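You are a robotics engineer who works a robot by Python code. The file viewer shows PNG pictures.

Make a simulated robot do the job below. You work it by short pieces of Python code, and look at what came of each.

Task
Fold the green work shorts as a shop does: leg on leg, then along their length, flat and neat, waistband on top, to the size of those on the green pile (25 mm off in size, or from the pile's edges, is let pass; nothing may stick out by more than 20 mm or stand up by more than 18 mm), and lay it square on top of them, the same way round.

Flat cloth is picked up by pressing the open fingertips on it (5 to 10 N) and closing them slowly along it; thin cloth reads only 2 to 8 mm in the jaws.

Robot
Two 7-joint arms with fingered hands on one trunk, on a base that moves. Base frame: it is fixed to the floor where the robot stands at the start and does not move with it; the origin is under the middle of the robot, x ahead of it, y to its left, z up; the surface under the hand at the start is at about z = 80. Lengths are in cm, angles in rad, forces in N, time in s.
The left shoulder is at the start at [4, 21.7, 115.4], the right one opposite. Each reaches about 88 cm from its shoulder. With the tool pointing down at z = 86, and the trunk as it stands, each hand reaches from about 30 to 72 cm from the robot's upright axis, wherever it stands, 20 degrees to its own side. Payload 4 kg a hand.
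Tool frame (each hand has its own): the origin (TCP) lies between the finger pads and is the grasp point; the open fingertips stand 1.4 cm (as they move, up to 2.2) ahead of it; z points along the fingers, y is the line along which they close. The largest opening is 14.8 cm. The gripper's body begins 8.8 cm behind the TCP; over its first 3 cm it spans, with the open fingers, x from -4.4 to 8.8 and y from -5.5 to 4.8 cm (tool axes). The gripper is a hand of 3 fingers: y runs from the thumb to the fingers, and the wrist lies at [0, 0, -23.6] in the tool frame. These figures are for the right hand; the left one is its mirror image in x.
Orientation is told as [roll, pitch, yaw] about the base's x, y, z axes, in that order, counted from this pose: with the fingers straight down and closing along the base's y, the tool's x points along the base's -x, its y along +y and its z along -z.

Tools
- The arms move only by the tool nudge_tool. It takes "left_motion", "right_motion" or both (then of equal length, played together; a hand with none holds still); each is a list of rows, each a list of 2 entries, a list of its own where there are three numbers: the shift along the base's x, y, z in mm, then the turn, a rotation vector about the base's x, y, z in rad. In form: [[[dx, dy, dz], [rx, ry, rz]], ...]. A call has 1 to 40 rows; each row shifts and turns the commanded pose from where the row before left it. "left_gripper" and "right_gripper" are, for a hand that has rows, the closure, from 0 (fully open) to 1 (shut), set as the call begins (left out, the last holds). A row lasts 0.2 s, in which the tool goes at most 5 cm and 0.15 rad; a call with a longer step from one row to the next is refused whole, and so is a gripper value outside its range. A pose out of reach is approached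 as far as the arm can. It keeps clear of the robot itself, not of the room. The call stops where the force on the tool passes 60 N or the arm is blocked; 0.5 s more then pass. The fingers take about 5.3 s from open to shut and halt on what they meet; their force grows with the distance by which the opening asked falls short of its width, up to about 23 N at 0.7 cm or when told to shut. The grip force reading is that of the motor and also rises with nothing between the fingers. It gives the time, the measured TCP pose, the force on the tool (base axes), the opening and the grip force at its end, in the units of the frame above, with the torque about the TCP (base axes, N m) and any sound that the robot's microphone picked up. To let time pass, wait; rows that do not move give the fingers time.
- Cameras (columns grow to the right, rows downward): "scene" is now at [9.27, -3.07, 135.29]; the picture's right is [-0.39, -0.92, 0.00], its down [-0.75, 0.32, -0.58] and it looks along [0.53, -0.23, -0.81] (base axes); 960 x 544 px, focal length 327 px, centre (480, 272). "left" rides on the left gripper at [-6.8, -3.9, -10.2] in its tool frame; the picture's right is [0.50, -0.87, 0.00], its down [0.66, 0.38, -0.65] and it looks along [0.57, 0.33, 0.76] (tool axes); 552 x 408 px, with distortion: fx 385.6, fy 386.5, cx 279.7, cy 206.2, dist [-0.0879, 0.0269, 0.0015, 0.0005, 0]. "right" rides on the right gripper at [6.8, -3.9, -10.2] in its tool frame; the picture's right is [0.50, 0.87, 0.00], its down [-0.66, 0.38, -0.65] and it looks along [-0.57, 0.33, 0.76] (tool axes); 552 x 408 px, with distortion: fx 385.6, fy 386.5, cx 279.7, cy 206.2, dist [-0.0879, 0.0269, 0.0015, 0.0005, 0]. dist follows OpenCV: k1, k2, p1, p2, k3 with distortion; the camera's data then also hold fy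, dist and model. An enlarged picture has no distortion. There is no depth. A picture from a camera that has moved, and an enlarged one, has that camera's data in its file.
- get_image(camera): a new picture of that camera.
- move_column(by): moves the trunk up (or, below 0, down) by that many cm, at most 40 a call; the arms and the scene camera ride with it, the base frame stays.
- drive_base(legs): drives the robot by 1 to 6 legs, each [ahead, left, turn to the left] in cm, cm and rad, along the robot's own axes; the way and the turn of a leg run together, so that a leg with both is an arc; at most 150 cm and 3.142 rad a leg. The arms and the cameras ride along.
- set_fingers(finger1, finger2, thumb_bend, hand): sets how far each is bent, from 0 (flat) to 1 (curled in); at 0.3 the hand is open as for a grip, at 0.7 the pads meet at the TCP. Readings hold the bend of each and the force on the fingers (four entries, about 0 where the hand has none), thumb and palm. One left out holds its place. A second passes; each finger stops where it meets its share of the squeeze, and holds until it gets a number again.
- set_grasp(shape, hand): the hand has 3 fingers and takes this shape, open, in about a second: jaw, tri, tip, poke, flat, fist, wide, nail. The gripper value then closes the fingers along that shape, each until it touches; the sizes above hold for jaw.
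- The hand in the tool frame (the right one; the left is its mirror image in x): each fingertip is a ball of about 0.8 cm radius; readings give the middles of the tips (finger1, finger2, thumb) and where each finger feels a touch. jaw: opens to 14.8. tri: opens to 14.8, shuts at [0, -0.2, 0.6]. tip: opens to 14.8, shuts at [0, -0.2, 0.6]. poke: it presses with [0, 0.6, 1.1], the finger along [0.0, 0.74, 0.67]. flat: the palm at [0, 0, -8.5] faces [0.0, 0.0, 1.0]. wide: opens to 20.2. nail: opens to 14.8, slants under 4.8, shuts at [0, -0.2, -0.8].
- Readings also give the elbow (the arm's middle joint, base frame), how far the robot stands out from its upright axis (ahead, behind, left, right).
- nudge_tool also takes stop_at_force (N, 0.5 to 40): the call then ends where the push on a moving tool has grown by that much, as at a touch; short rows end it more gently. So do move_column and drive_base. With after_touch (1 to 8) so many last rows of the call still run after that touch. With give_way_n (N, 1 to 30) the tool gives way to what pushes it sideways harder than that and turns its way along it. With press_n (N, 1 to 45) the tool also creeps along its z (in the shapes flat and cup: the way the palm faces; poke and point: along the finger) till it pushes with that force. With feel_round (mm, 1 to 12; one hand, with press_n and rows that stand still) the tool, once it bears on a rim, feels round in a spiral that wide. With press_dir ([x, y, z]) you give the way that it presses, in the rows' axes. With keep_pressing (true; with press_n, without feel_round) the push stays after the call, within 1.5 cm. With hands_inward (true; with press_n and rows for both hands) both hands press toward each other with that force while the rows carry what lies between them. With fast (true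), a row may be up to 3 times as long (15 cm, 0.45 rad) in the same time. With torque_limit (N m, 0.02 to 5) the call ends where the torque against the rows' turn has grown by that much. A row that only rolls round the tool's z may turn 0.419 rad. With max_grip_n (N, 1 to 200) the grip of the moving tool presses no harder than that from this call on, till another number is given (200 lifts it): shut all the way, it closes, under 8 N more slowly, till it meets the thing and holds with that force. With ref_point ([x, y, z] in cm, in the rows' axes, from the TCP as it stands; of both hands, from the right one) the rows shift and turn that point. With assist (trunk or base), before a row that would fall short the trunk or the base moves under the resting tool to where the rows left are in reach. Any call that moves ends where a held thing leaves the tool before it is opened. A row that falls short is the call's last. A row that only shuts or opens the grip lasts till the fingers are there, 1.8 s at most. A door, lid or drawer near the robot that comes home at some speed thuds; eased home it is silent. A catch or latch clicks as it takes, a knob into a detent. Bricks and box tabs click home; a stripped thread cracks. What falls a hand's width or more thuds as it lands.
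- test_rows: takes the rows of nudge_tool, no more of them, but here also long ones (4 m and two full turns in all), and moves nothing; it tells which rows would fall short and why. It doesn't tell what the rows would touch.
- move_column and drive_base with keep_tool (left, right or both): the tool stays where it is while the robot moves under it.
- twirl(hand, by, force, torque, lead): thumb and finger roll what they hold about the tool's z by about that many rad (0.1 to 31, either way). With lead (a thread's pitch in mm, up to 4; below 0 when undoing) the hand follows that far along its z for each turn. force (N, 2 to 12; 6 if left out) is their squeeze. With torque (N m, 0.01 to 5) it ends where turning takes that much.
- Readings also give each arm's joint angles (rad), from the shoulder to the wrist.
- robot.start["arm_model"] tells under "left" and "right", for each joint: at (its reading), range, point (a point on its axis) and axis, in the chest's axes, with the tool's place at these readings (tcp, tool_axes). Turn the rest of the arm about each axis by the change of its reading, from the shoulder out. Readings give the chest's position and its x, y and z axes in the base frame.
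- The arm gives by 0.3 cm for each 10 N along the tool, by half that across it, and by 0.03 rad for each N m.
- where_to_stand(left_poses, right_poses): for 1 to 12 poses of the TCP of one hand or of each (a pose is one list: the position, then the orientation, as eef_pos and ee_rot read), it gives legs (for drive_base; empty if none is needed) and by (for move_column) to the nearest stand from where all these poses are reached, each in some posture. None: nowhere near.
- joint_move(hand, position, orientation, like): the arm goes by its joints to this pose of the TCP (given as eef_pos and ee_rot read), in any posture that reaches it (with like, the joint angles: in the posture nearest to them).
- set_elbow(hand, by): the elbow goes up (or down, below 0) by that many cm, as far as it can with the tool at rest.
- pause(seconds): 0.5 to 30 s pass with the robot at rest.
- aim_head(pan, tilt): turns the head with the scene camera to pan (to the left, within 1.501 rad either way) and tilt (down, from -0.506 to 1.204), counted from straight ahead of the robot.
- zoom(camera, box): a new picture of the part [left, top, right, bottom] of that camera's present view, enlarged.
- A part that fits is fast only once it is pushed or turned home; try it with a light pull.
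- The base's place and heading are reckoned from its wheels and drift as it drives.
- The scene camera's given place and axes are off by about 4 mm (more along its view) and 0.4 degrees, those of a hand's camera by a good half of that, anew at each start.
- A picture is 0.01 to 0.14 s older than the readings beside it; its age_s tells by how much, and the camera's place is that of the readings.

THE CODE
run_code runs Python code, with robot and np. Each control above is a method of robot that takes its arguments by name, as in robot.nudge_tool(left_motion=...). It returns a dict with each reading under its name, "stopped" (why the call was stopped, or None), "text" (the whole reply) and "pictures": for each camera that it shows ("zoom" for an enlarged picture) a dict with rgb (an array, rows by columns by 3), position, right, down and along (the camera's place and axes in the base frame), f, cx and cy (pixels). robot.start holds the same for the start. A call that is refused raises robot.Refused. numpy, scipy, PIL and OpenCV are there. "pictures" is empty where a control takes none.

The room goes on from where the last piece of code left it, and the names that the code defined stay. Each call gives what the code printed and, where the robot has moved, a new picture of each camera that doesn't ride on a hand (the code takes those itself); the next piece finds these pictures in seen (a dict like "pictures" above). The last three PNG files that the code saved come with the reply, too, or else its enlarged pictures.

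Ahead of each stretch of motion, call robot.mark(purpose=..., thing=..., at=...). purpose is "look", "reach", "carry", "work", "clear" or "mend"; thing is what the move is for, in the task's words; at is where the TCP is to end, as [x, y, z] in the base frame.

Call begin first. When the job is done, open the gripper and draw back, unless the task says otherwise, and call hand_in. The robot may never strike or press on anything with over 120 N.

Request:
begin()

```text
The code runs in /workdir/runs/start0.
clock: 0.0
left_eef_pos: [45.21, -1.06, 109.07]
left_ee_rot: [0.002, 0.002, 0.0]
left_ft_force: [0.0, 0.0, 0.0]
left_moment: [0.0, 0.0, 0.0]
left_width: 14.8
left_grip_force: 0.0
left_shape: jaw
left_bend: [0.3, 0.3, 0.3]
left_finger forces: [0.1, 0.0, 0.1, 0.0, 0.0, 0.0]
left_fingertips: [[-7.16, 4.05, 0.6], [7.15, 4.05, 0.64], [0.02, -8.2, 0.56]]
left_joint angles: [1.92, 0.195, -1.489, 1.588, -1.95, 2.112, -0.864]
left_elbow: [38.1, 25.8, 128.1]
right_eef_pos: [30.82, -33.16, 109.76]
right_ee_rot: [0.002, 0.0, -0.002]
right_ft_force: [0.0, 0.0, 0.0]
right_moment: [0.0, 0.0, 0.0]
right_width: 14.8
right_grip_force: 0.1
right_shape: jaw
right_bend: [0.3, 0.3, 0.3]
right_finger forces: [0.0, 0.0, 0.1, 0.0, 0.0, 0.1]
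right_fingertips: [[7.0, 4.11, 0.6], [-7.1, 4.15, 0.49], [0.05, -8.21, 0.65]]
right_joint angles: [-0.087, 2.213, 0.368, 2.255, -1.4, 1.611, 1.852]
right_elbow: [8.8, -50.2, 137.8]
trunk travel left (down, up): [-32.4, 18.1]
robot x, y, heading: [-0.03, -0.2, -0.0]
stands out: [55.0, 28.0, 32.0, 58.0]
chest position: [0.42, -0.18, 115.31]
chest axes: [[1.0, 0.0, -0.0037], [0.0, 1.0, 0.0015], [0.0037, -0.0015, 1.0]]
head pan, tilt: [-0.4, 0.948]
at 0 s; pictures: scene
```

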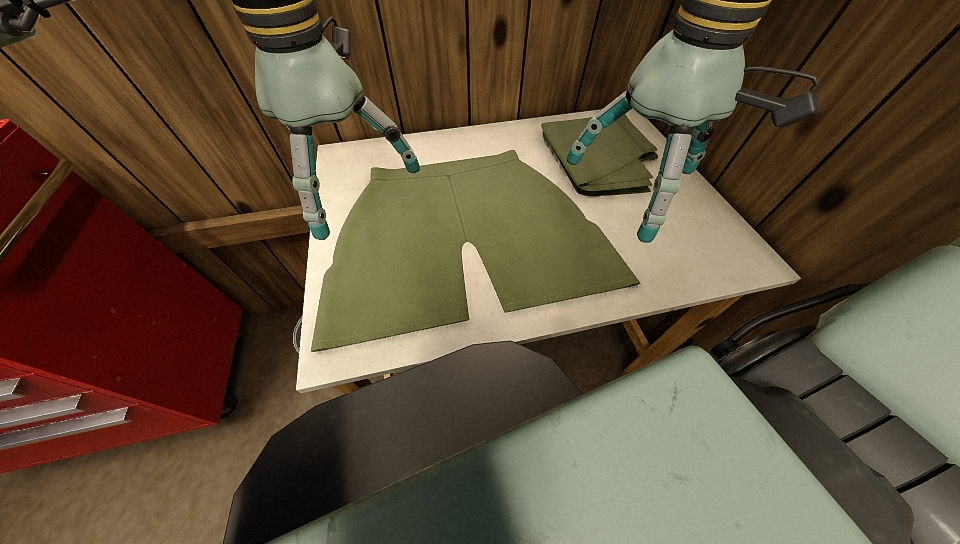

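```python
import numpy as np, cv2
from PIL import Image
print(robot.start.keys())
print({k:v for k,v in robot.start['pictures']['scene'].items() if k!='rgb'})
print(robot.start['arm_model'])
S0=robot.start['pictures']['scene']
def save(p,name): Image.fromarray(np.asarray(p['rgb']).astype(np.uint8)).save(name)
z=robot.zoom(camera='scene',box=[510,90,690,210]); Z1=z['pictures']['zoom']; save(Z1,'z1.png')
print({k:v for k,v in Z1.items() if k!='rgb'}, Z1['rgb'].shape)
l=robot.get_image(camera='left'); L0=l['pictures']['left']; save(L0,'l.png')
r=robot.get_image(camera='right'); R0=r['pictures']['right']; save(R0,'r.png')
print({k:v for k,v in R0.items() if k!='rgb'})
```

```text
dict_keys(['stopped', 'text', 'clock', 'left_eef_pos', 'left_ee_rot', 'left_ft_force', 'left_moment', 'left_width', 'left_grip_force', 'left_shape', 'left_bend', 'left_finger forces', 'left_fingertips', 'left_joint angles', 'left_elbow', 'right_eef_pos', 'right_ee_rot', 'right_ft_force', 'right_moment', 'right_width', 'right_grip_force', 'right_shape', 'right_bend', 'right_finger forces', 'right_fingertips', 'right_joint angles', 'right_elbow', 'trunk travel left (down, up)', 'robot x, y, heading', 'stands out', 'chest position', 'chest axes', 'head pan, tilt', 'pictures', 'arm_model'])
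{'position': array([  9.27,  -3.07, 135.29]), 'right': array([-0.3887, -0.9214,  0.    ]), 'down': array([-0.7503,  0.3165, -0.5804]), 'along': array([ 0.5347, -0.2256, -0.8143]), 'f': 327.0, 'cx': 480.0, 'cy': 272.0, 'age_s': 0.035}
{'left': {'at': [1.91969, 0.196, -1.48911, 1.58842, -1.94953, 2.11202, -0.86376], 'range': [[-1.15192, 2.96706], [-0.40143, 2.56563], [-2.56563, 2.56563], [0.03491, 2.51327], [-2.86234, 2.86234], [-2.86234, 2.86234], [-3.00197, 3.00197]], 'point': [[3.58, 14.82, 0.07], [3.58, 21.83, 0.06], [13.66, 23.97, 3.77], [37.66, 26.03, 12.86], [41.66, 17.85, 15.12], [44.26, -0.68, 17.75], [44.3, -0.69, 12.25]], 'axis': [[0.0, -1.0, 0.0015], [-0.3453, 0.0014, 0.9385], [-0.9205, -0.1953, -0.3384], [0.359, -0.0815, -0.9298], [-0.1377, 0.9806, -0.1392], [0.5589, 0.6598, 0.5023], [-0.0063, 0.0022, 1.0]], 'slides': [False, False, False, False, False, False, False], 'tcp': [44.41, -0.73, -5.82], 'tool_axes': [[-1.0, -0.0006, -0.0063], [-0.0006, 1.0, -0.0022], [0.0063, -0.0022, -1.0]]}, 'right': {'at': [-0.08692, 2.21343, 0.36879, 2.25427, -1.39958, 1.61164, 1.85249], 'range': [[-1.15192, 2.96706], [-0.40143, 2.56563], [-2.56563, 2.56563], [0.03491, 2.51327], [-2.86234, 2.86234], [-2.86234, 2.86234], [-3.00197, 3.00197]], 'point': [[3.58, -14.46, 0.12], [3.58, -21.48, 0.13], [4.12, -30.24, 6.69], [8.26, -50.03, 22.62], [16.48, -45.51, 22.49], [29.85, -32.8, 18.43], [29.89, -32.8, 12.93]], 'axis': [[0.0, -1.0, 0.0015], [-0.9965, 0.0001, 0.0831], [0.0498, -0.7996, 0.5985], [-0.2971, 0.5602, 0.7732], [0.7079, 0.6727, -0.2154], [-0.2366, 0.8316, -0.5025], [0.0068, -0.0009, -1.0]], 'slides': [False, False, False, False, False, False, False], 'tcp': [30.01, -32.82, -5.14], 'tool_axes': [[-1.0, 0.0009, -0.0068], [0.0009, 1.0, -0.0009], [0.0068, -0.0009, -1.0]]}}
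{'position': array([  9.27,  -3.07, 135.29]), 'right': array([-0.3887, -0.9214,  0.    ]), 'down': array([-0.7503,  0.3165, -0.5804]), 'along': array([ 0.5347, -0.2256, -0.8143]), 'f': 1482.6, 'cx': -64.0, 'cy': 825.1, 'age_s': 0.035} (544, 960, 3)
{'position': array([ 24.12, -37.11, 119.91]), 'right': array([-0.5002,  0.8659,  0.003 ]), 'down': array([0.6563, 0.3768, 0.6537]), 'along': array([ 0.5649,  0.329 , -0.7567]), 'f': 385.6, 'cx': 279.7, 'cy': 206.2, 'fy': 386.5, 'dist': array([-0.0879,  0.0269,  0.0015,  0.0005,  0.    ]), 'model': 'radial', 'age_s': 0.039}
at 0 s; pictures: z1.png, l.png, r.png
```

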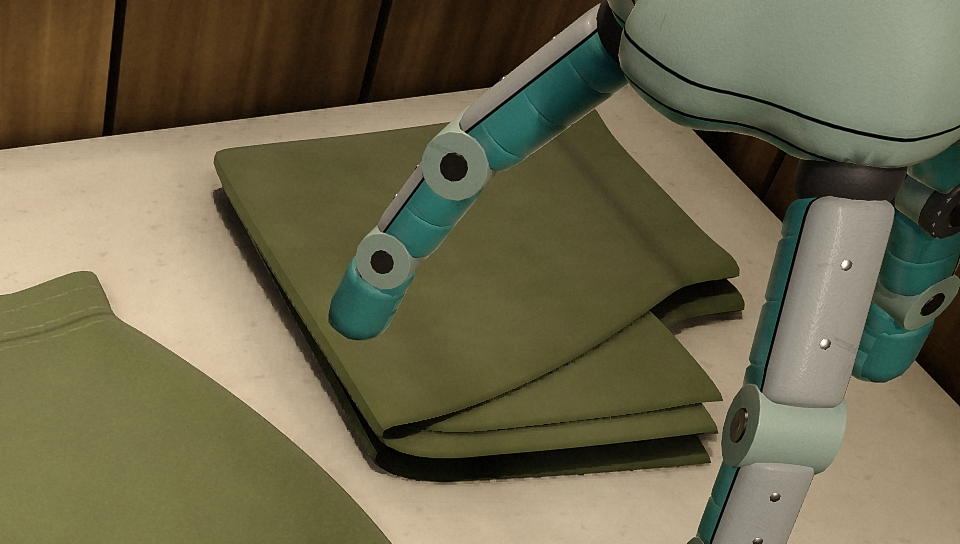

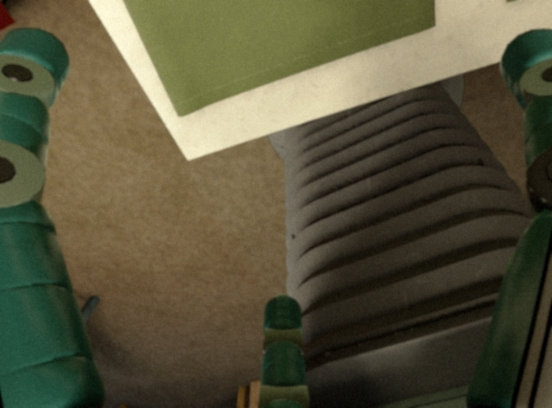

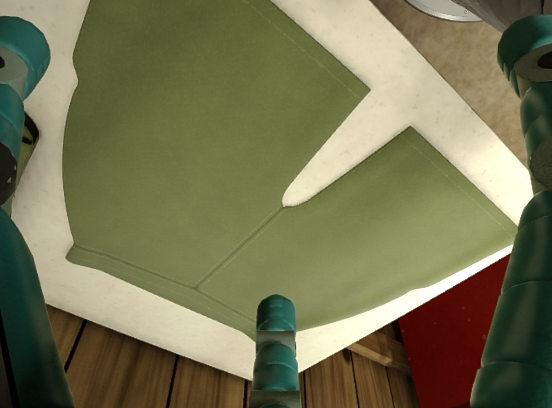

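```python
def ray(p,u,v):
    if 'dist' in p and p.get('dist') is not None:
        K=np.array([[p['f'],0,p['cx']],[0,p.get('fy',p['f']),p['cy']],[0,0,1]])
        q=cv2.undistortPoints(np.array([[[u,v]]],float),K,np.array(p['dist'],float))[0,0]
    else: q=((u-p['cx'])/p['f'],(v-p['cy'])/p.get('fy',p['f']))
    d=np.array(p['along'])+q[0]*np.array(p['right'])+q[1]*np.array(p['down'])
    return np.array(p['position'],float),d/np.linalg.norm(d)
def onz(p,u,v,z):
    o,d=ray(p,u,v); return o+d*(z-o[2])/d[2]
def proj(p,P):
    P=np.asarray(P,float); D=P-np.array(p['position'])
    zz=D@np.array(p['along']); x=D@np.array(p['right'])/zz; y=D@np.array(p['down'])/zz
    if 'dist' in p and p.get('dist') is not None:
        k1,k2,p1,p2,k3=p['dist']; r2=x*x+y*y; s=1+k1*r2+k2*r2*r2+k3*r2**3
        x,y=x*s+2*p1*x*y+p2*(r2+2*x*x), y*s+p1*(r2+2*y*y)+2*p2*x*y
    u=p['cx']+p['f']*x; v=p['cy']+p.get('fy',p['f'])*y
    u=np.where(zz>0,u,-1e4)
    return np.stack([u,v],-1)
def tri(obs):
    A=np.zeros((3,3));b=np.zeros(3);rs=[]
    for p,u,v in obs:
        o,d=ray(p,u,v);M=np.eye(3)-np.outer(d,d);A+=M;b+=M@o;rs.append((o,M))
    X=np.linalg.solve(A,b); return X,[round(float(np.linalg.norm(M@(X-o))),2) for o,M in rs]
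def ortho(p,z,xr,yr,s=10,name=None,grid=5):
    # up = +x, left = +y
    xs=np.arange(xr[1],xr[0],-1/s); ys=np.arange(yr[1],yr[0],-1/s)
    X,Y=np.meshgrid(xs,ys,indexing='ij')
    uv=proj(p,np.stack([X,Y,np.full_like(X,z)],-1)).astype(np.float32)
    im=cv2.remap(np.asarray(p['rgb']).astype(np.uint8),uv[...,0],uv[...,1],cv2.INTER_CUBIC)
    raw=im.copy()
    if grid:
        ov=im.copy()
        for x in np.arange(np.ceil(xr[0]/grid)*grid,xr[1],grid):
            r=int(round((xr[1]-x)*s)); cv2.line(ov,(0,r),(im.shape[1],r),(0,255,255),1); cv2.putText(im,'%g'%x,(2,r-2),0,0.4,(255,0,0),1);cv2.putText(ov,'%g'%x,(2,r-2),0,0.4,(255,0,0),1)
        for y in np.arange(np.ceil(yr[0]/grid)*grid,yr[1],grid):
            c=int(round((yr[1]-y)*s)); cv2.line(ov,(c,0),(c,im.shape[0]),(0,255,255),1); cv2.putText(im,'%g'%y,(c+2,12),0,0.4,(255,0,0),1);cv2.putText(ov,'%g'%y,(c+2,12),0,0.4,(255,0,0),1)
        im=cv2.addWeighted(im,0.7,ov,0.3,0)
    if name: Image.fromarray(im).save(name)
    return raw
for nm,obs in {'crotch':[(S0,468,242),(R0,286,206)],'Rhem in':[(S0,505,311.5),(R0,370,90)],'Lhem in':[(S0,469,320),(R0,411,126),(L0,434,27)],'Lhem out':[(S0,311,351.5),(L0,180,115)],'tab corner':[(S0,297,390),(L0,189,160)],'waistR':[(S0,514,150),(R0,66,258)]}.items():
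    print(nm,tri(obs))
Z2=robot.zoom(camera='scene',box=[280,130,680,400])['pictures']['zoom']; save(Z2,'z2.png')
ortho(S0,80,(10,90),(-80,30),9,'o.png');
```

```text
crotch (array([ 53.63573347, -19.02596008,  80.20841879]), [0.27, 0.27])
Rhem in (array([ 34.85684408, -19.31767163,  79.77088072]), [0.4, 0.4])
Lhem in (array([ 35.54925316, -12.56493386,  80.51805308]), [0.59, 0.35, 0.32])
Lhem out (array([40.32160415, 14.85283204, 81.25691826]), [0.58, 0.58])
tab corner (array([34.80086611, 18.00791264, 80.60236164]), [0.49, 0.49])
waistR (array([ 81.25289244, -43.96947814,  79.48714747]), [0.18, 0.18])
at 0 s; pictures: z2.png, o.png
```

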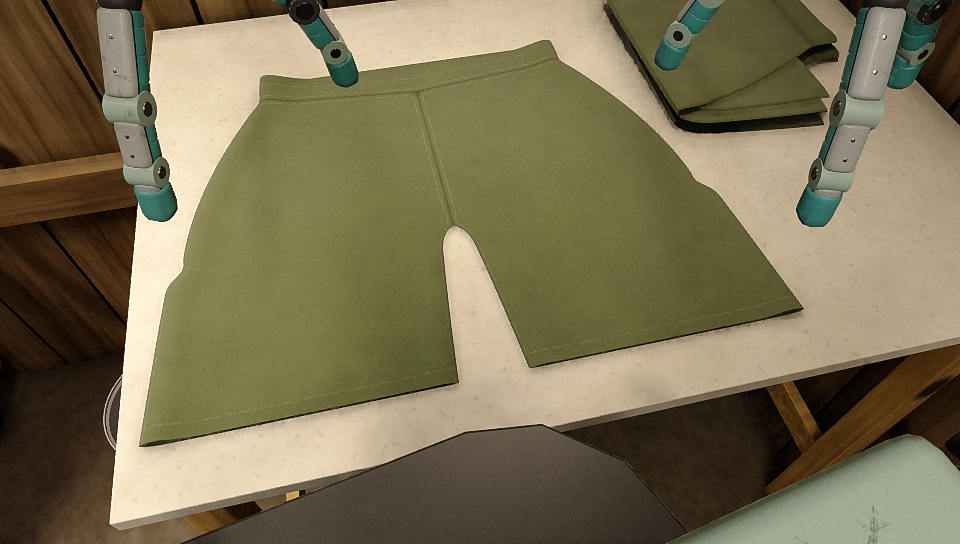

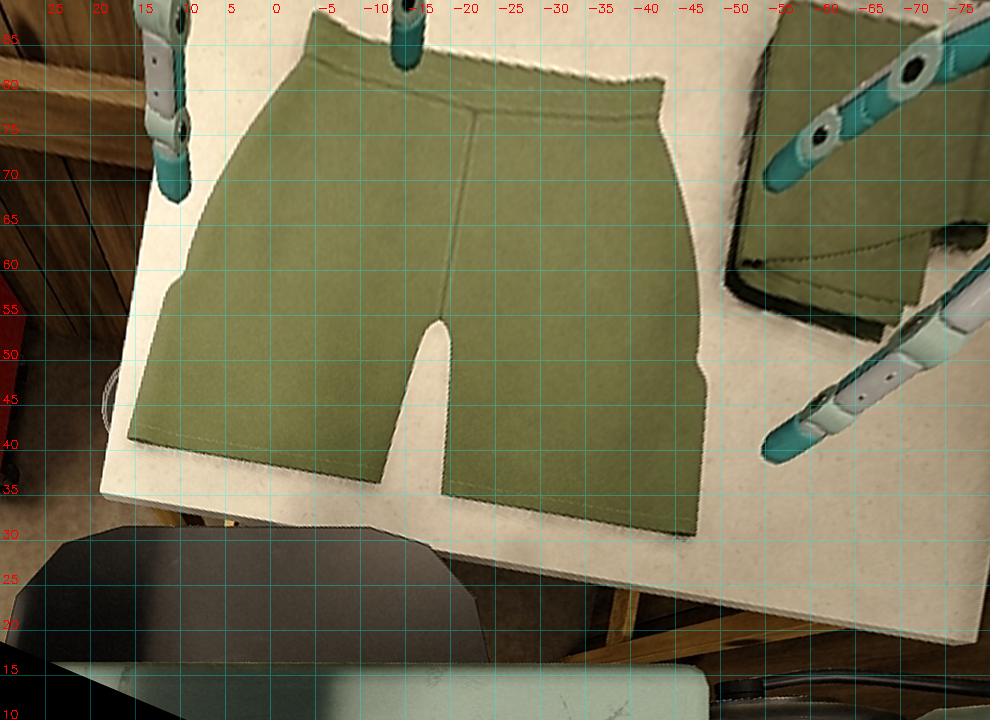

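```python
for nm,(u,v) in {'tabNL':(297,390),'tabNR':(801,278),'tabFL':(318.5,144.5),'tabFR':(626,109)}.items(): print(nm,onz(S0,u,v,80).round(1))
P={}
for nm,(u,v) in {'hemLo':(140,445),'hemLi':(458,382),'hemRi':(530,366),'hemRo':(803,308),'crotch':(454,226),'wL':(260,76),'wR':(551,40),'wLb':(260,100),'wRb':(558,59),'wCb':(419,92),'notchL':(182,272),'notchR':(696,182)}.items():
    P[nm]=onz(Z2,u,v,80.3); print(nm,P[nm].round(1))
for nm,(u,v) in {'FL':(215,153),'NL':(385,430),'wN':(738,268),'wF':(597,112),'hem1':(721,399),'hem2':(717,430),'hem3':(710,460),'w2':(743,305),'botNL':(378,468),'botFL':(212,192)}.items():
    print(nm,[onz(Z1,u,v,z).round(1)[:2].tolist() for z in (80,82,84,86)])
im=np.clip((np.asarray(L0['rgb'])/255.)**0.6*255,0,255).astype(np.uint8); Image.fromarray(cv2.resize(im,None,fx=2,fy=2,interpolation=cv2.INTER_CUBIC)).save('l2.png')
im=np.clip((np.asarray(S0['rgb'])/255.)**0.6*255,0,255).astype(np.uint8); Image.fromarray(cv2.resize(im,None,fx=1.6,fy=1.6,interpolation=cv2.INTER_CUBIC)).save('s2.png')
print(robot.where_to_stand(right_poses=[[80,-42,81.5,0,0,0],[86,-6,81.5,0,0,0]]))
print(robot.where_to_stand(left_poses=[[80,-42,81.5,0,0,0],[86,-6,81.5,0,0,0]]))
ortho(Z1,84,(40,95),(-90,-40),16,'o.png');
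```

```text
tabNL [35.3 18.8 80. ]
tabNR [ 18.6 -78.4  80. ]
tabFL [105.1   6.9  80. ]
tabFR [ 86.7 -86.8  80. ]
hemLo [41.2 15.7 80.3]
hemLi [ 36.1 -12.2  80.3]
hemRi [ 35.  -19.1  80.3]
hemRo [ 30.3 -47.1  80.3]
crotch [ 53.9 -18.8  80.3]
wL [88.2 -4.7 80.3]
wR [ 80.4 -43.8  80.3]
wLb [83.4 -3.7 80.3]
wRb [ 76.2 -42.8  80.3]
wCb [ 76.9 -23.   80.3]
notchL [59.1  9.6 80.3]
notchR [ 49.3 -47.   80.3]
FL [[89.7, -57.5], [86.8, -55.5], [83.9, -53.5], [81.0, -51.6]]
NL [[61.0, -52.4], [59.1, -50.7], [57.2, -48.9], [55.4, -47.1]]
wN [[65.5, -81.2], [63.5, -78.4], [61.4, -75.6], [59.4, -72.8]]
wF [[83.9, -84.5], [81.2, -81.6], [78.5, -78.7], [75.8, -75.7]]
hem1 [[55.8, -71.8], [54.1, -69.3], [52.4, -66.8], [50.7, -64.3]]
hem2 [[53.7, -69.7], [52.1, -67.3], [50.5, -64.9], [48.9, -62.5]]
hem3 [[51.8, -67.7], [50.3, -65.3], [48.7, -63.0], [47.2, -60.7]]
w2 [[62.4, -79.0], [60.4, -76.2], [58.5, -73.5], [56.6, -70.7]]
botNL [[58.4, -50.3], [56.6, -48.6], [54.9, -46.9], [53.1, -45.2]]
botFL [[85.7, -55.0], [82.9, -53.1], [80.1, -51.3], [77.4, -49.4]]
{'stopped': None, 'text': 'legs: [[7.5, -15.0, 0.0], [0.0, 0.0, 1.047]]\nby: -10.0', 'legs': [[7.5, -15.0, 0.0], [0.0, 0.0, 1.047]], 'by': -10.0, 'pictures': {}}
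{'stopped': None, 'text': 'legs: [[7.5, -15.0, 0.0], [0.0, 0.0, -1.571]]\nby: -10.0', 'legs': [[7.5, -15.0, 0.0], [0.0, 0.0, -1.571]], 'by': -10.0, 'pictures': {}}
at 0 s; pictures: scene, l2.png, s2.png, o.png
```

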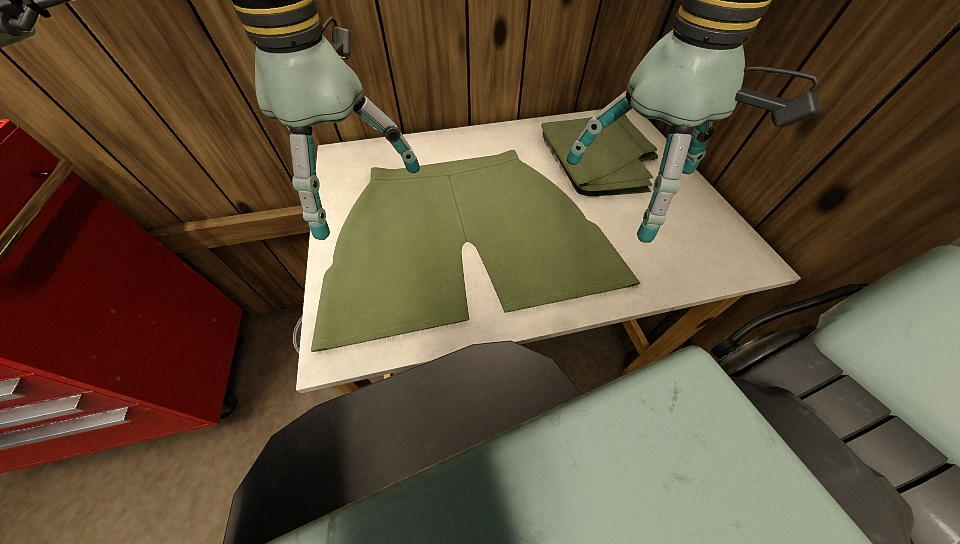

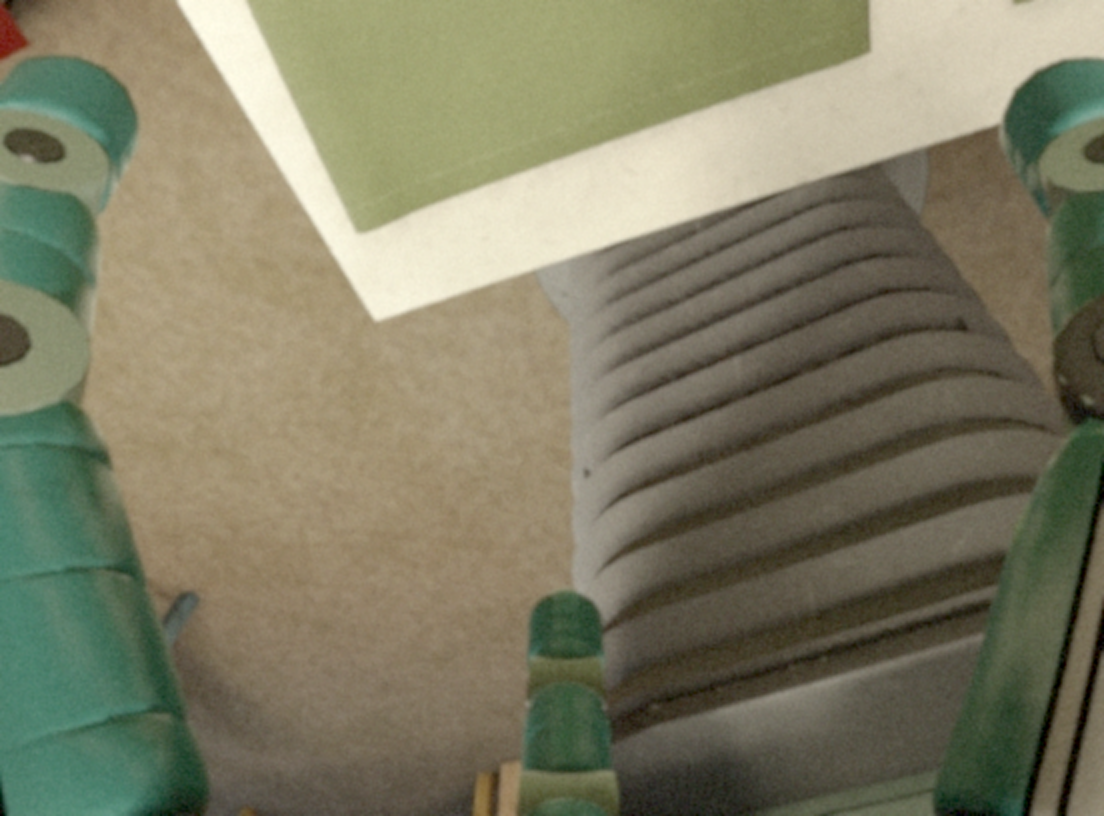

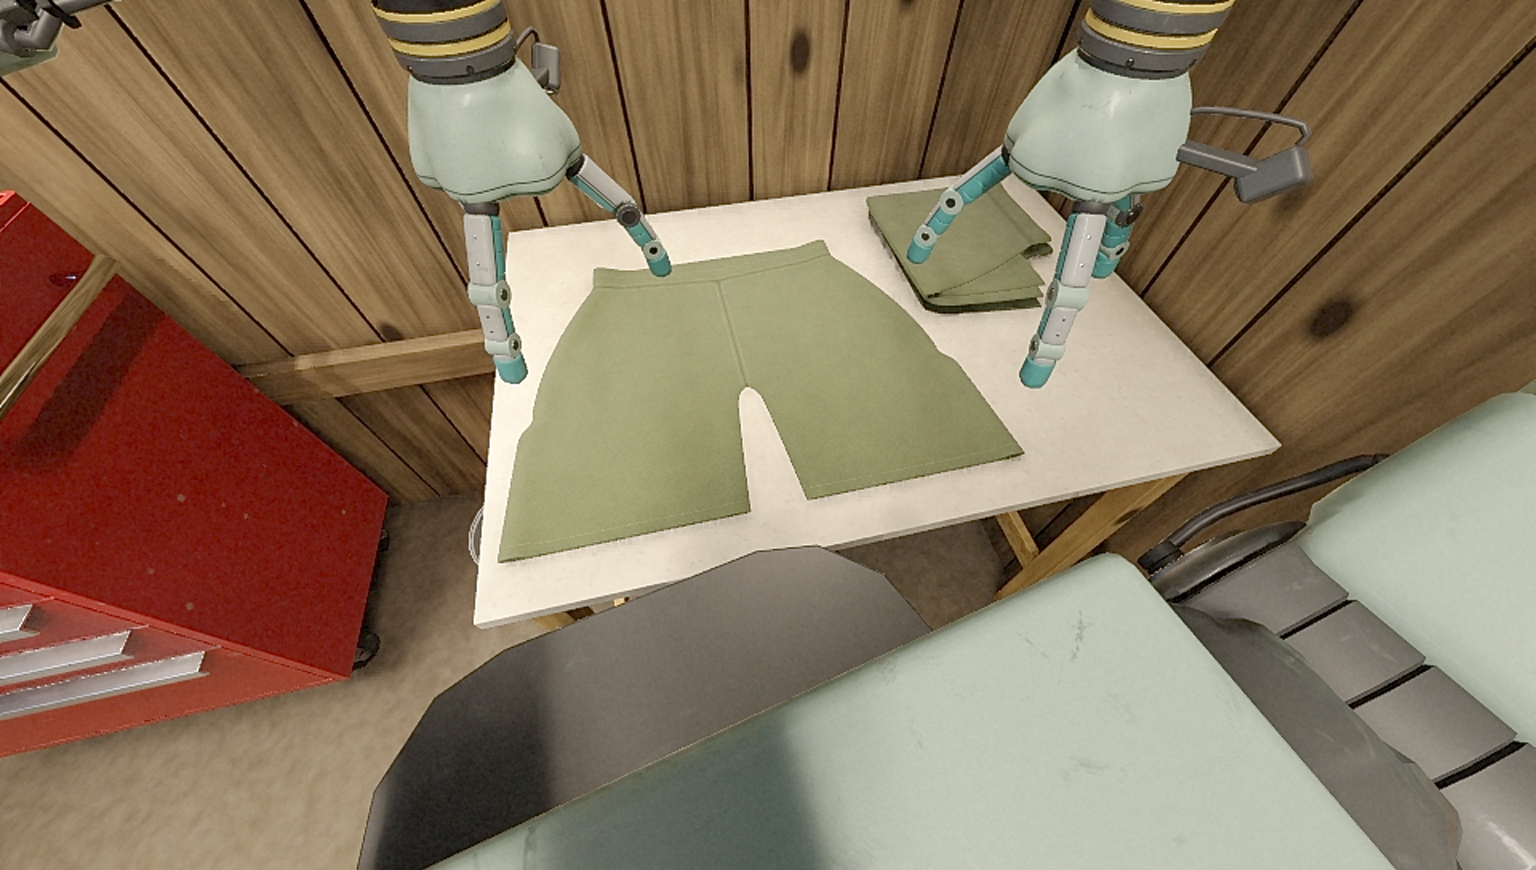

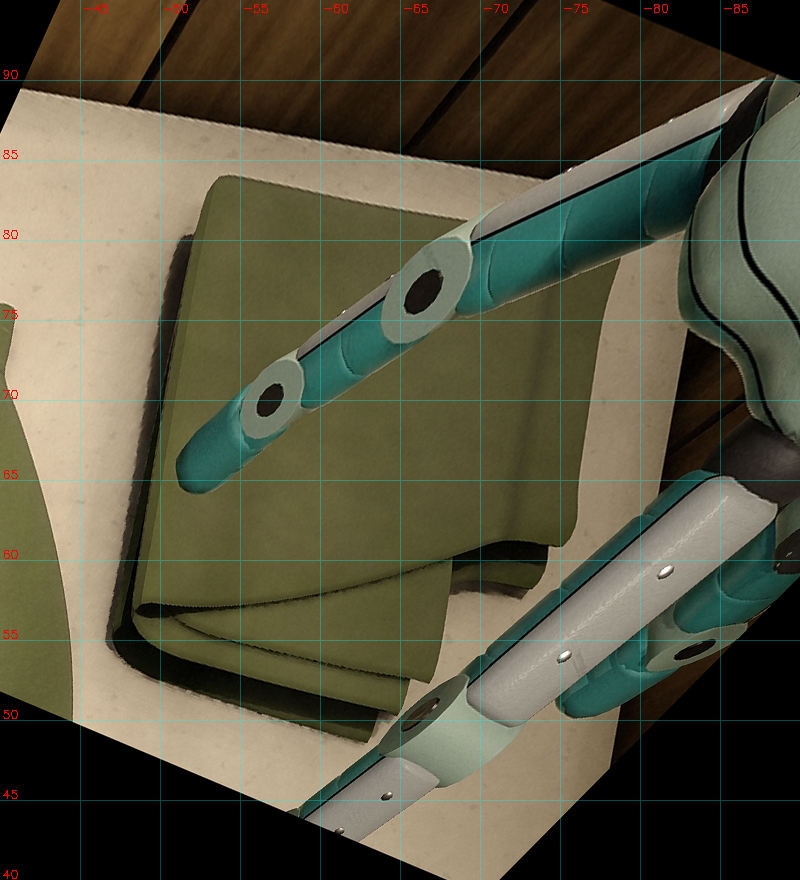

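```python
TH=-0.170
U=np.array([np.cos(TH),np.sin(TH),0]);V=np.array([-np.sin(TH),np.cos(TH),0]);W=np.array([0,0,1.])
def toT(p): p=np.asarray(p,float); return np.stack([p@U,p@V,p[...,2]],-1)
def frT(u,v,z): return u*U+v*V+z*W
for k,p in P.items(): print(k,toT(p).round(1))
a=robot.zoom(camera='scene',box=[280,300,440,400])['pictures']['zoom']; 
def bright(p,name,g=0.6): Image.fromarray(np.clip((np.asarray(p['rgb'])/255.)**g*255,0,255).astype(np.uint8)).save(name)
bright(a,'a.png',0.8)
b=robot.zoom(camera='scene',box=[560,230,860,410])['pictures']['zoom']; bright(b,'b.png',0.5)
c=robot.zoom(camera='scene',box=[550,125,670,205])['pictures']['zoom']; bright(c,'c.png',0.55)
```

```text
hemLo [38.  22.5 80.3]
hemLi [37.6 -5.9 80.3]
hemRi [ 37.7 -12.9  80.3]
hemRo [ 37.9 -41.2  80.3]
crotch [56.3 -9.4 80.3]
wL [87.8 10.3 80.3]
wR [ 86.7 -29.6  80.3]
wLb [82.8 10.5 80.3]
wRb [ 82.3 -29.3  80.3]
wCb [79.7 -9.7 80.3]
notchL [56.6 19.4 80.3]
notchR [ 56.5 -38.   80.3]
at 0 s; pictures: a.png, b.png, c.png
```

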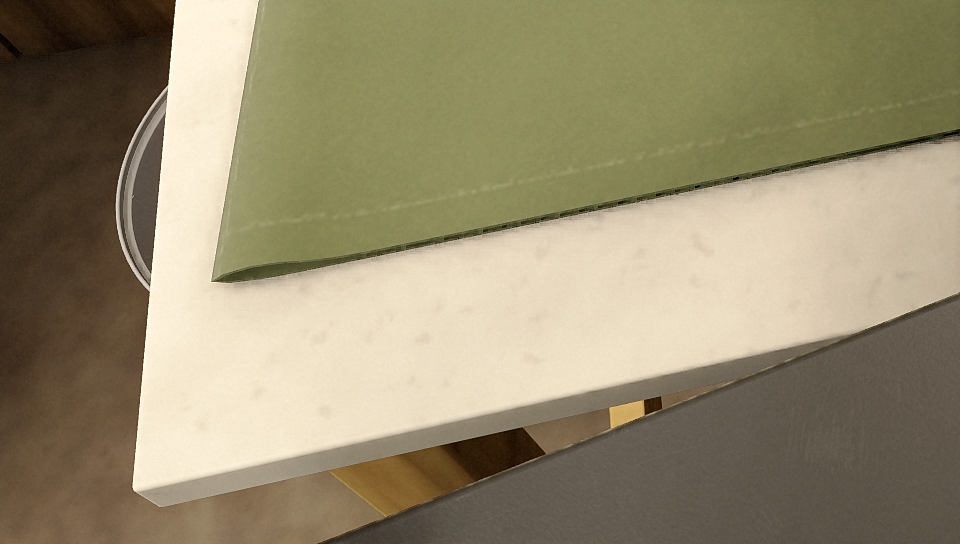

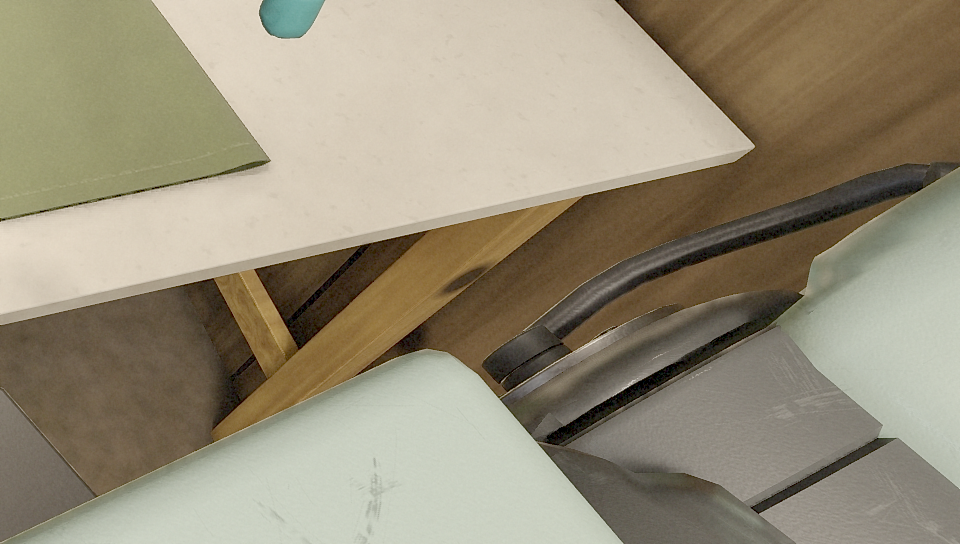

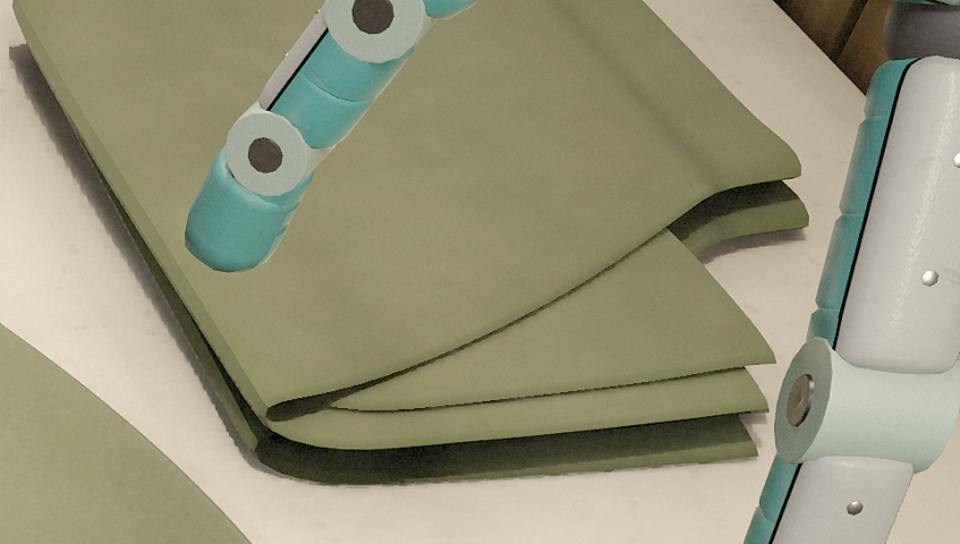

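```python
print('right leg foot',toT(onz(b,212,440,0)).round(1),'wall foot',toT(onz(b,232,380,0)).round(1),toT(onz(b,190,285,0)).round(1))
def hline(p,u,v):
    return [toT(onz(p,u,v,z)).round(1).tolist() for z in (70,60,40,0)]
for nm,p_,uv in [('Rleg left edge',b,(425,232)),('Rleg right edge',b,(582,198)),('Rleg mid edge',b,(520,211)),('Lleg left',a,(332,470)),('Lleg mid',a,(440,447)),('Lleg right',a,(523,428))]: print(nm,hline(p_,*uv))
print('cabinet',toT(onz(S0,220,422,10)).round(1),toT(onz(S0,243,308,10)).round(1),toT(onz(S0,229,408,0)).round(1))
from scipy.spatial.transform import Rotation as Rot
R_DOWN=np.diag([-1.,1,-1])
def Rof(rpy): return Rot.from_euler('xyz',rpy).as_matrix()@R_DOWN
def rpyof(R): return Rot.from_matrix(R@R_DOWN).as_euler('xyz')
def Rz(a): return Rot.from_euler('z',a).as_matrix()
ST=robot.start
def emul(stand,pT,RT,dz=0):
    # pose given in the table frame -> pose as seen from the present stand
    su,sv,h=stand; d=np.array(pT,float)-[su,sv,dz]
    return Rz(-h)@d+[-0.03,-0.2,0], Rz(-h)@RT
def rowsto(p0,R0_,seq):
    rows=[]
    for p,R in seq:
        rows.append([((p-p0)*10).tolist(),Rot.from_matrix(R@R0_.T).as_rotvec().tolist()]); p0,R0_=p,R
    return rows
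for stand in [(16,48,-1.48),(22,49,-1.31),(28,51,-1.31),(20,46,-1.15)]:
  for yl,yr in [(0,0),(np.pi,np.pi)]:
    sl=[emul(stand,[84,8,z],Rz(yl)@R_DOWN) for z in (100,82.5)]
    sr=[emul(stand,[41,19.5,z],Rz(yr)@R_DOWN) for z in (100,82.5)]
    t=robot.test_rows(left_motion=rowsto(np.array(ST['left_eef_pos']),Rof(ST['left_ee_rot']),sl),right_motion=rowsto(np.array(ST['right_eef_pos']),Rof(ST['right_ee_rot']),sr))
    print(stand,round(yl,1),sl[1][0].round(0),sr[1][0].round(0),t['text'])
```

```text
right leg foot [ 38.9 -68.4   0. ] wall foot [ 46.1 -75.2   0. ] [ 61.1 -76.2   0. ]
Rleg left edge [[34.5, -56.8, 70.0], [38.3, -65.3, 60.0], [46.0, -82.3, 40.0], [61.2, -116.2, 0.0]]
Rleg right edge [[34.4, -70.4, 70.0], [38.2, -81.0, 60.0], [45.8, -102.1, 40.0], [61.0, -144.3, 0.0]]
Rleg mid edge [[34.5, -65.0, 70.0], [38.3, -74.7, 60.0], [45.9, -94.2, 40.0], [61.1, -133.1, 0.0]]
Lleg left [[34.7, 22.4, 70.0], [38.5, 26.0, 60.0], [46.2, 33.3, 40.0], [61.5, 47.9, 0.0]]
Lleg mid [[34.6, 18.6, 70.0], [38.5, 21.6, 60.0], [46.1, 27.8, 40.0], [61.4, 40.0, 0.0]]
Lleg right [[34.7, 15.6, 70.0], [38.5, 18.2, 60.0], [46.2, 23.4, 40.0], [61.5, 33.9, 0.0]]
cabinet [54.  82.9 10. ] [101.3  83.3  10. ] [62.2 87.3  0. ]
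(16, 48, -1.48) 0 [46. 64. 82.] [31. 22. 82.] right hand would fall short: row 1, 2 (row 1: joint 2 at its end (1 is at the shoulder); short by 34.0 cm and 0.908 rad; another posture of the arm reaches the last pose; with assist the robot looks for a place from which the rows are in reach)
left fingertips at the last pose, as now bent (base frame): [[42.4, 71.4, 82.0], [41.1, 57.3, 82.0], [54.0, 63.3, 82.0]]
right fingertips at the last pose, as now bent (base frame): [[25.8, 15.5, 82.0], [27.0, 29.7, 82.0], [38.7, 21.5, 82.0]]
(16, 48, -1.48) 3.1 [46. 64. 82.] [31. 22. 82.] left hand would fall short: row 1, 2 (row 1: joint 3, 7 at its end (1 is at the shoulder); short by 17.3 cm and 0.436 rad; another posture of the arm reaches the last pose; with assist the robot looks for a place from which the rows are in reach)
right hand would fall short: row 1, 2 (row 1: joint 2, 7 at its end (1 is at the shoulder); short by 39.0 cm and 1.152 rad; another posture of the arm reaches the last pose; with assist the robot looks for a place from which the rows are in reach)
left fingertips at the last pose, as now bent (base frame): [[49.3, 56.6, 82.0], [50.6, 70.7, 82.0], [37.7, 64.7, 82.0]]
right fingertips at the last pose, as now bent (base frame): [[35.2, 28.9, 82.0], [33.9, 14.8, 82.0], [22.3, 23.0, 82.1]]
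(22, 49, -1.31) 0 [56. 49. 83.] [33. 11. 83.] right hand would fall short: row 1, 2 (row 1: joint 1, 2 at its end (1 is at the shoulder); short by 22.4 cm and 0.663 rad; another posture of the arm reaches the last pose; with assist the robot looks for a place from which the rows are in reach)
left fingertips at the last pose, as now bent (base frame): [[53.3, 57.2, 82.0], [49.7, 43.4, 82.0], [63.4, 47.1, 82.0]]
right fingertips at the last pose, as now bent (base frame): [[27.5, 4.8, 82.0], [31.1, 18.6, 82.0], [41.2, 8.6, 82.0]]
(22, 49, -1.31) 3.1 [56. 49. 83.] [33. 11. 83.] left hand would fall short: row 1, 2 (row 1: joint 7 at its end (1 is at the shoulder); short by 12.6 cm and 0.436 rad; another posture of the arm reaches the last pose; with assist the robot looks for a place from which the rows are in reach)
right hand would fall short: row 1, 2 (row 1: joint 2, 7 at its end (1 is at the shoulder); short by 29.8 cm and 1.222 rad; another posture of the arm reaches the last pose; with assist the robot looks for a place from which the rows are in reach)
left fingertips at the last pose, as now bent (base frame): [[57.6, 41.3, 82.0], [61.2, 55.0, 82.0], [47.5, 51.4, 82.0]]
right fingertips at the last pose, as now bent (base frame): [[39.0, 16.5, 82.0], [35.4, 2.7, 82.0], [25.3, 12.8, 82.0]]
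(28, 51, -1.31) 0 [56. 43. 83.] [34.  4. 83.] right hand would fall short: row 1, 2 (row 1: joint 1, 2 at its end (1 is at the shoulder); short by 16.2 cm and 0.541 rad; the last pose is in reach with the trunk moved by 5.0 cm; with assist the robot looks for a place from which the rows are in reach)
left fingertips at the last pose, as now bent (base frame): [[53.7, 50.9, 82.0], [50.0, 37.1, 82.0], [63.8, 40.8, 82.0]]
right fingertips at the last pose, as now bent (base frame): [[27.8, -1.5, 82.0], [31.5, 12.3, 82.0], [41.6, 2.2, 82.0]]
(28, 51, -1.31) 3.1 [56. 43. 83.] [34.  4. 83.] left hand would fall short: row 1, 2 (row 1: joint 7 at its end (1 is at the shoulder); short by 9.4 cm and 0.367 rad; another posture of the arm reaches the last pose; with assist the robot looks for a place from which the rows are in reach)
right hand would fall short: row 1, 2 (row 1: joint 2, 7 at its end (1 is at the shoulder); short by 24.7 cm and 1.169 rad; the last pose is in reach with the trunk moved by 5.0 cm; with assist the robot looks for a place from which the rows are in reach)
left fingertips at the last pose, as now bent (base frame): [[58.0, 35.0, 82.0], [61.6, 48.7, 82.0], [47.9, 45.0, 82.0]]
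right fingertips at the last pose, as now bent (base frame): [[39.4, 10.2, 82.0], [35.8, -3.6, 82.0], [25.7, 6.5, 82.0]]
(20, 46, -1.15) 0 [61. 43. 82.] [33.  8. 82.] right hand would fall short: row 1, 2 (row 1: joint 1, 2 at its end (1 is at the shoulder); short by 20.0 cm and 0.541 rad; another posture of the arm reaches the last pose; with assist the robot looks for a place from which the rows are in reach)
left fingertips at the last pose, as now bent (base frame): [[59.8, 51.0, 82.0], [54.0, 38.0, 82.0], [68.2, 39.5, 82.0]]
right fingertips at the last pose, as now bent (base frame): [[26.0, 3.4, 82.0], [31.8, 16.4, 82.0], [40.1, 4.9, 82.0]]
(20, 46, -1.15) 3.1 [61. 43. 82.] [33.  8. 82.] left hand would fall short: row 1, 2 (row 1: joint 7 at its end (1 is at the shoulder); short by 12.9 cm and 0.541 rad; another posture of the arm reaches the last pose; with assist the robot looks for a place from which the rows are in reach)
right hand would fall short: row 1, 2 (row 1: joint 2, 7 at its end (1 is at the shoulder); short by 28.4 cm and 1.326 rad; another posture of the arm reaches the last pose; with assist the robot looks for a place from which the rows are in reach)
left fingertips at the last pose, as now bent (base frame): [[61.5, 34.6, 82.0], [67.3, 47.6, 82.0], [53.2, 46.1, 82.0]]
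right fingertips at the last pose, as now bent (base frame): [[39.2, 13.1, 82.0], [33.5, 0.1, 82.0], [25.1, 11.6, 82.0]]
at 0 s; pictures: scene
```

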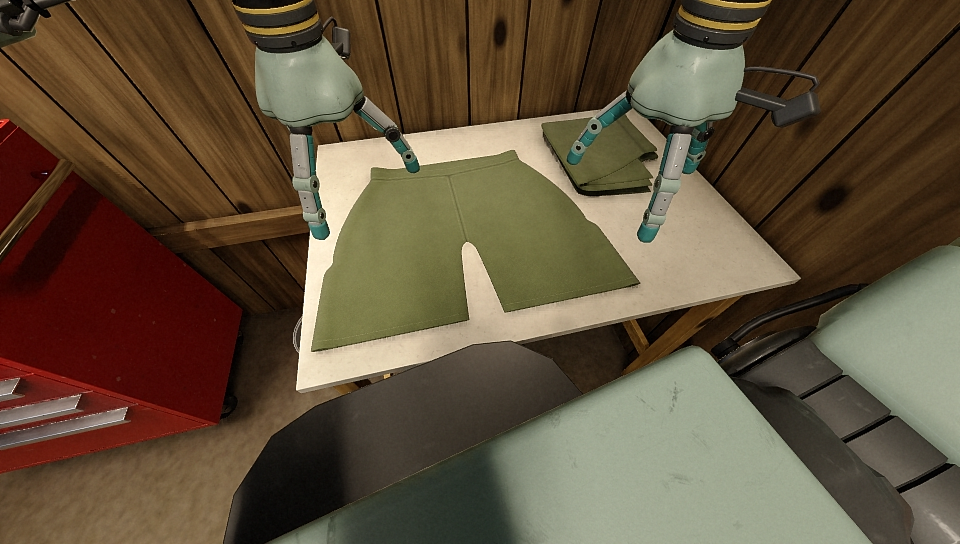

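```python
from scipy.optimize import least_squares
AM=ST['arm_model']
def fk(h,q):
    m=AM[h]; R=np.eye(3); t=np.zeros(3); pts=[]
    for i in range(7):
        ax=np.array(m['axis'][i]);ax=ax/np.linalg.norm(ax); pt=np.array(m['point'][i])
        pts.append(R@pt+t)
        Ri=Rot.from_rotvec(ax*(q[i]-m['at'][i])).as_matrix()
        t=t+R@(pt-Ri@pt); R=R@Ri
    return R@np.array(m['tcp'])+t, R@np.array(m['tool_axes']).T, np.array(pts)
CH=np.array([0.45,0,115.31]); CR=np.array(ST['chest axes']).T
def ik(h,p,R,q0,elbow_pref=None,w=0.02,dz=0):
    # p,R in the robot's own frame
    pc=CR.T@(np.array(p)-CH-[0,0,dz]); Rc=CR.T@R
    rg=np.array(AM[h]['range']); q0=np.clip(q0,rg[:,0]+.03,rg[:,1]-.03)
    def f(q):
        a_,b_,pts=fk(h,q)
        r=[a_-pc,30*Rot.from_matrix(b_@Rc.T).as_rotvec(),w*(q-q0)]
        if elbow_pref is not None: r.append([0.02*((CR@pts[3]+CH)[2]+dz-elbow_pref)])
        return np.concatenate(r)
    s=least_squares(f,q0,bounds=(rg[:,0]+.02,rg[:,1]-.02))
    a_,b_,pts=fk(h,s.x)
    return s.x,np.linalg.norm(s.fun[:6]),pts@CR.T+CH+[0,0,dz]
for h in ('left','right'):
    p_,R_,pts=fk(h,ST[h+'_joint angles']); print(h,(CR@p_+CH).round(1),(pts@CR.T+CH).round(1).tolist())
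def inrob(stand,pT,RT):
    su,sv,h=stand; return Rz(-h)@(np.array(pT,float)-[su,sv,0]),Rz(-h)@RT
rng=np.random.default_rng(0)
p_,R_=inrob((24,50,-1.25),[41,19.5,82.5],R_DOWN); print(p_)
sols=[]
for i in range(40):
    rg=np.array(AM['right']['range']); q,e,pts=ik('right',p_,R_,rng.uniform(rg[:,0],rg[:,1]),elbow_pref=112)
    if e<0.3 and not any(np.abs(q-s).max()<0.2 for s in sols): sols.append(q); print(q.round(2),pts[3].round(0))
```

```text
left [ 44.8  -0.8 109.3] [[4.0, 14.8, 115.4], [4.0, 21.8, 115.4], [14.1, 24.0, 119.1], [38.2, 26.0, 128.1], [42.2, 17.8, 130.3], [44.8, -0.7, 132.9], [44.8, -0.7, 127.4]]
right [ 30.4 -32.8 110. ] [[4.0, -14.5, 115.4], [4.0, -21.5, 115.4], [4.6, -30.3, 121.9], [8.8, -50.1, 137.8], [17.0, -45.6, 137.6], [30.4, -32.8, 133.5], [30.4, -32.8, 128.0]]
[34.30451105  6.51540648 82.5       ]
[ 1.49  0.04 -1.8   1.93 -2.22  1.65  1.73] [ 40. -20. 112.]
[ 1.49  0.04 -1.8   1.93  1.91 -1.65 -0.42] [ 40. -20. 112.]
at 0 s; pictures: none, as the robot has not moved
```

```python
def Rt(yaw=0,lean_u=0,lean_v=0):
    # tool orientation in the table frame: wrist leaning toward +u / +v by these angles
    return Rot.from_rotvec([-lean_v,lean_u,0]).as_matrix()@Rz(yaw)@R_DOWN
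def segd(A,B):
    return min(np.linalg.norm(a_-b_) for a_ in A for b_ in B)
def chain(pts,p):
    c=[pts[1],pts[3],pts[5],p]; return np.concatenate([np.linspace(c[i],c[i+1],12) for i in range(3)])
def check(frames,ql,qr,dz=0):
    for nm,stand,pl,Rl,pr,Rr in frames:
        a1,b1=inrob(stand,pl,Rl); a2,b2=inrob(stand,pr,Rr)
        ql,e1,t1=ik('left',a1,b1,ql,elbow_pref=120+dz,dz=dz); qr,e2,t2=ik('right',a2,b2,qr,elbow_pref=120+dz,dz=dz)
        eT=lambda t:(Rz(stand[2])@t[3]+[stand[0],stand[1],0]).round(0)
        print(nm,'L',a1.round(0),ql.round(2),'e%.1f'%e1,'| R',a2.round(0),qr.round(2),'e%.1f'%e2,'gap %.0f'%segd(chain(t1,a1),chain(t2,a2)),'elb',eT(t1),eT(t2))
    return ql,qr
A=(22,51,-1.4)
fr=[('grasp',A,[84.3,8,82.3],Rt(),[41.4,19.8,82.3],Rt()),
('up',A,[84.3,2,93],Rt(0,-.25,.2),[41.4,0,102],Rt(0,0,0)),
('d1',(10,42,-1.15),[84.3,2,93],Rt(0,-.35,.2),[41.4,0,102],Rt(0,0,0)),
('d2',(4,25,-.85),[84.3,2,93],Rt(0,-.35,.2),[41.4,0,102],Rt(0,0,0)),
('ride',(4,0,-.85),[84.3,-23,93],Rt(0,-.35,.2),[41.4,-25,102],Rt(0,0,0)),
('d3',(7,-14,-.75),[84.3,-23,93],Rt(0,-.35,.2),[41.4,-25,102],Rt(0,0,0)),
('down',(7,-14,-.75),[84.3,-27,83],Rt(0,-.2,0),[41.4,-39,83],Rt(0,0,-.5)),
('g2',(8,-28,-.3),[56.5,-12,83],Rt(-np.pi/2),[56.5,-35,83],Rt(np.pi/2)),
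('g2',(8,-28,-.3),[56.5,-12,83],Rt(np.pi/2),[56.5,-35,83],Rt(np.pi/2)),
('p0',(8,-42,-.55),[89,-64,107],Rt(0,-.5,.3),[66,-64,107],Rt(0,-.3,.1)),
('p1',(8,-42,-.55),[89,-40,86],Rt(0,-.25,.4),[66,-40,86],Rt(0,-.55,.4)),
]
check(fr,np.array(ST['left_joint angles']),np.array([1.49,0.04,-1.8,1.93,-2.22,1.65,1.73]));
```

```text
grasp L [53. 54. 82.] [ 1.8   0.87 -2.55  1.01 -1.27  1.21 -0.62] e0.0 | R [34. 14. 82.] [ 1.74 -0.25 -2.06  1.71 -1.79  1.21  1.72] e0.0 gap 30 elb [ 75.  31. 119.] [ 19.  11. 120.]
up L [59. 53. 93.] [ 1.85  0.99 -2.06  1.25 -2.02  1.41 -0.29] e0.0 | R [ 54.  10. 102.] [ 1.69 -0.15 -1.4   0.97 -2.33  2.2   0.53] e0.0 gap 38 elb [ 77.  34. 120.] [ 16.  10. 120.]
d1 L [67. 51. 93.] [ 1.79  0.76 -2.15  0.92 -1.81  1.22 -0.58] e0.0 | R [ 51.  12. 102.] [ 1.68 -0.15 -1.39  1.08 -2.33  2.21  0.87] e0.0 gap 34 elb [ 64.  31. 120.] [ 14.   1. 120.]
d2 L [70. 45. 93.] [ 1.78  0.66 -2.17  0.87 -1.65  1.14 -0.84] e0.0 | R [ 43.  12. 102.] [ 1.68 -0.08 -1.38  1.45 -2.26  2.2   1.49] e0.0 gap 31 elb [ 58.  27. 120.] [ 19. -15. 120.]
ride L [70. 45. 93.] [ 1.78  0.66 -2.17  0.87 -1.64  1.14 -0.84] e0.0 | R [ 43.  12. 102.] [ 1.68 -0.08 -1.38  1.45 -2.26  2.2   1.49] e0.0 gap 31 elb [ 58.   2. 120.] [ 19. -40. 120.]
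d3 L [63. 46. 93.] [ 1.83  0.95 -2.04  1.34 -1.94  1.2  -0.73] e0.0 | R [ 33.  15. 102.] [ 1.68 -0.2  -1.34  1.68 -2.21  2.19  1.96] e0.0 gap 26 elb [ 61.   4. 120.] [ 28. -49. 120.]
down L [65. 43. 83.] [ 1.72  0.52 -2.55  0.82 -1.25  1.09 -1.  ] e0.0 | R [42.  5. 83.] [ 1.74  0.13 -2.25  1.54 -0.93  0.9   1.42] e0.0 gap 42 elb [ 60. -11. 118.] [ 20. -59. 120.]
g2 L [42. 30. 83.] [ 1.85  0.92 -2.27  2.04 -1.99  1.26 -2.11] e0.0 | R [48.  8. 83.] [ 1.75 -0.1  -2.16  1.37 -1.57  1.21  0.7 ] e0.0 gap 23 elb [ 49.  11. 120.] [ 42. -54. 120.]
g2 L [42. 30. 83.] [ 1.84  0.93 -2.26  2.04 -1.99  1.27  1.03] e0.0 | R [48.  8. 83.] [ 1.74 -0.1  -2.15  1.37 -1.58  1.21  0.7 ] e0.0 gap 23 elb [ 49.  11. 120.] [ 42. -54. 120.]
p0 L [ 81.  24. 107.] [ 1.72  0.13 -1.33  0.25 -2.26  1.42 -1.3 ] e0.0 | R [ 61.  12. 107.] [ 1.68 -0.19 -1.19  0.91 -2.68  2.11  1.33] e0.0 gap 13 elb [ 55. -43. 122.] [ 35. -73. 120.]
p1 L [68. 44. 86.] [ 1.75  0.69 -2.55  0.84 -0.65  0.84 -1.6 ] e0.0 | R [48. 32. 86.] [ 1.42 -0.38 -1.74  1.32 -2.84  1.69  2.27] e8.6 gap 22 elb [ 59. -22. 118.] [ 36. -65. 110.]
at 0 s; pictures: none, as the robot has not moved
```

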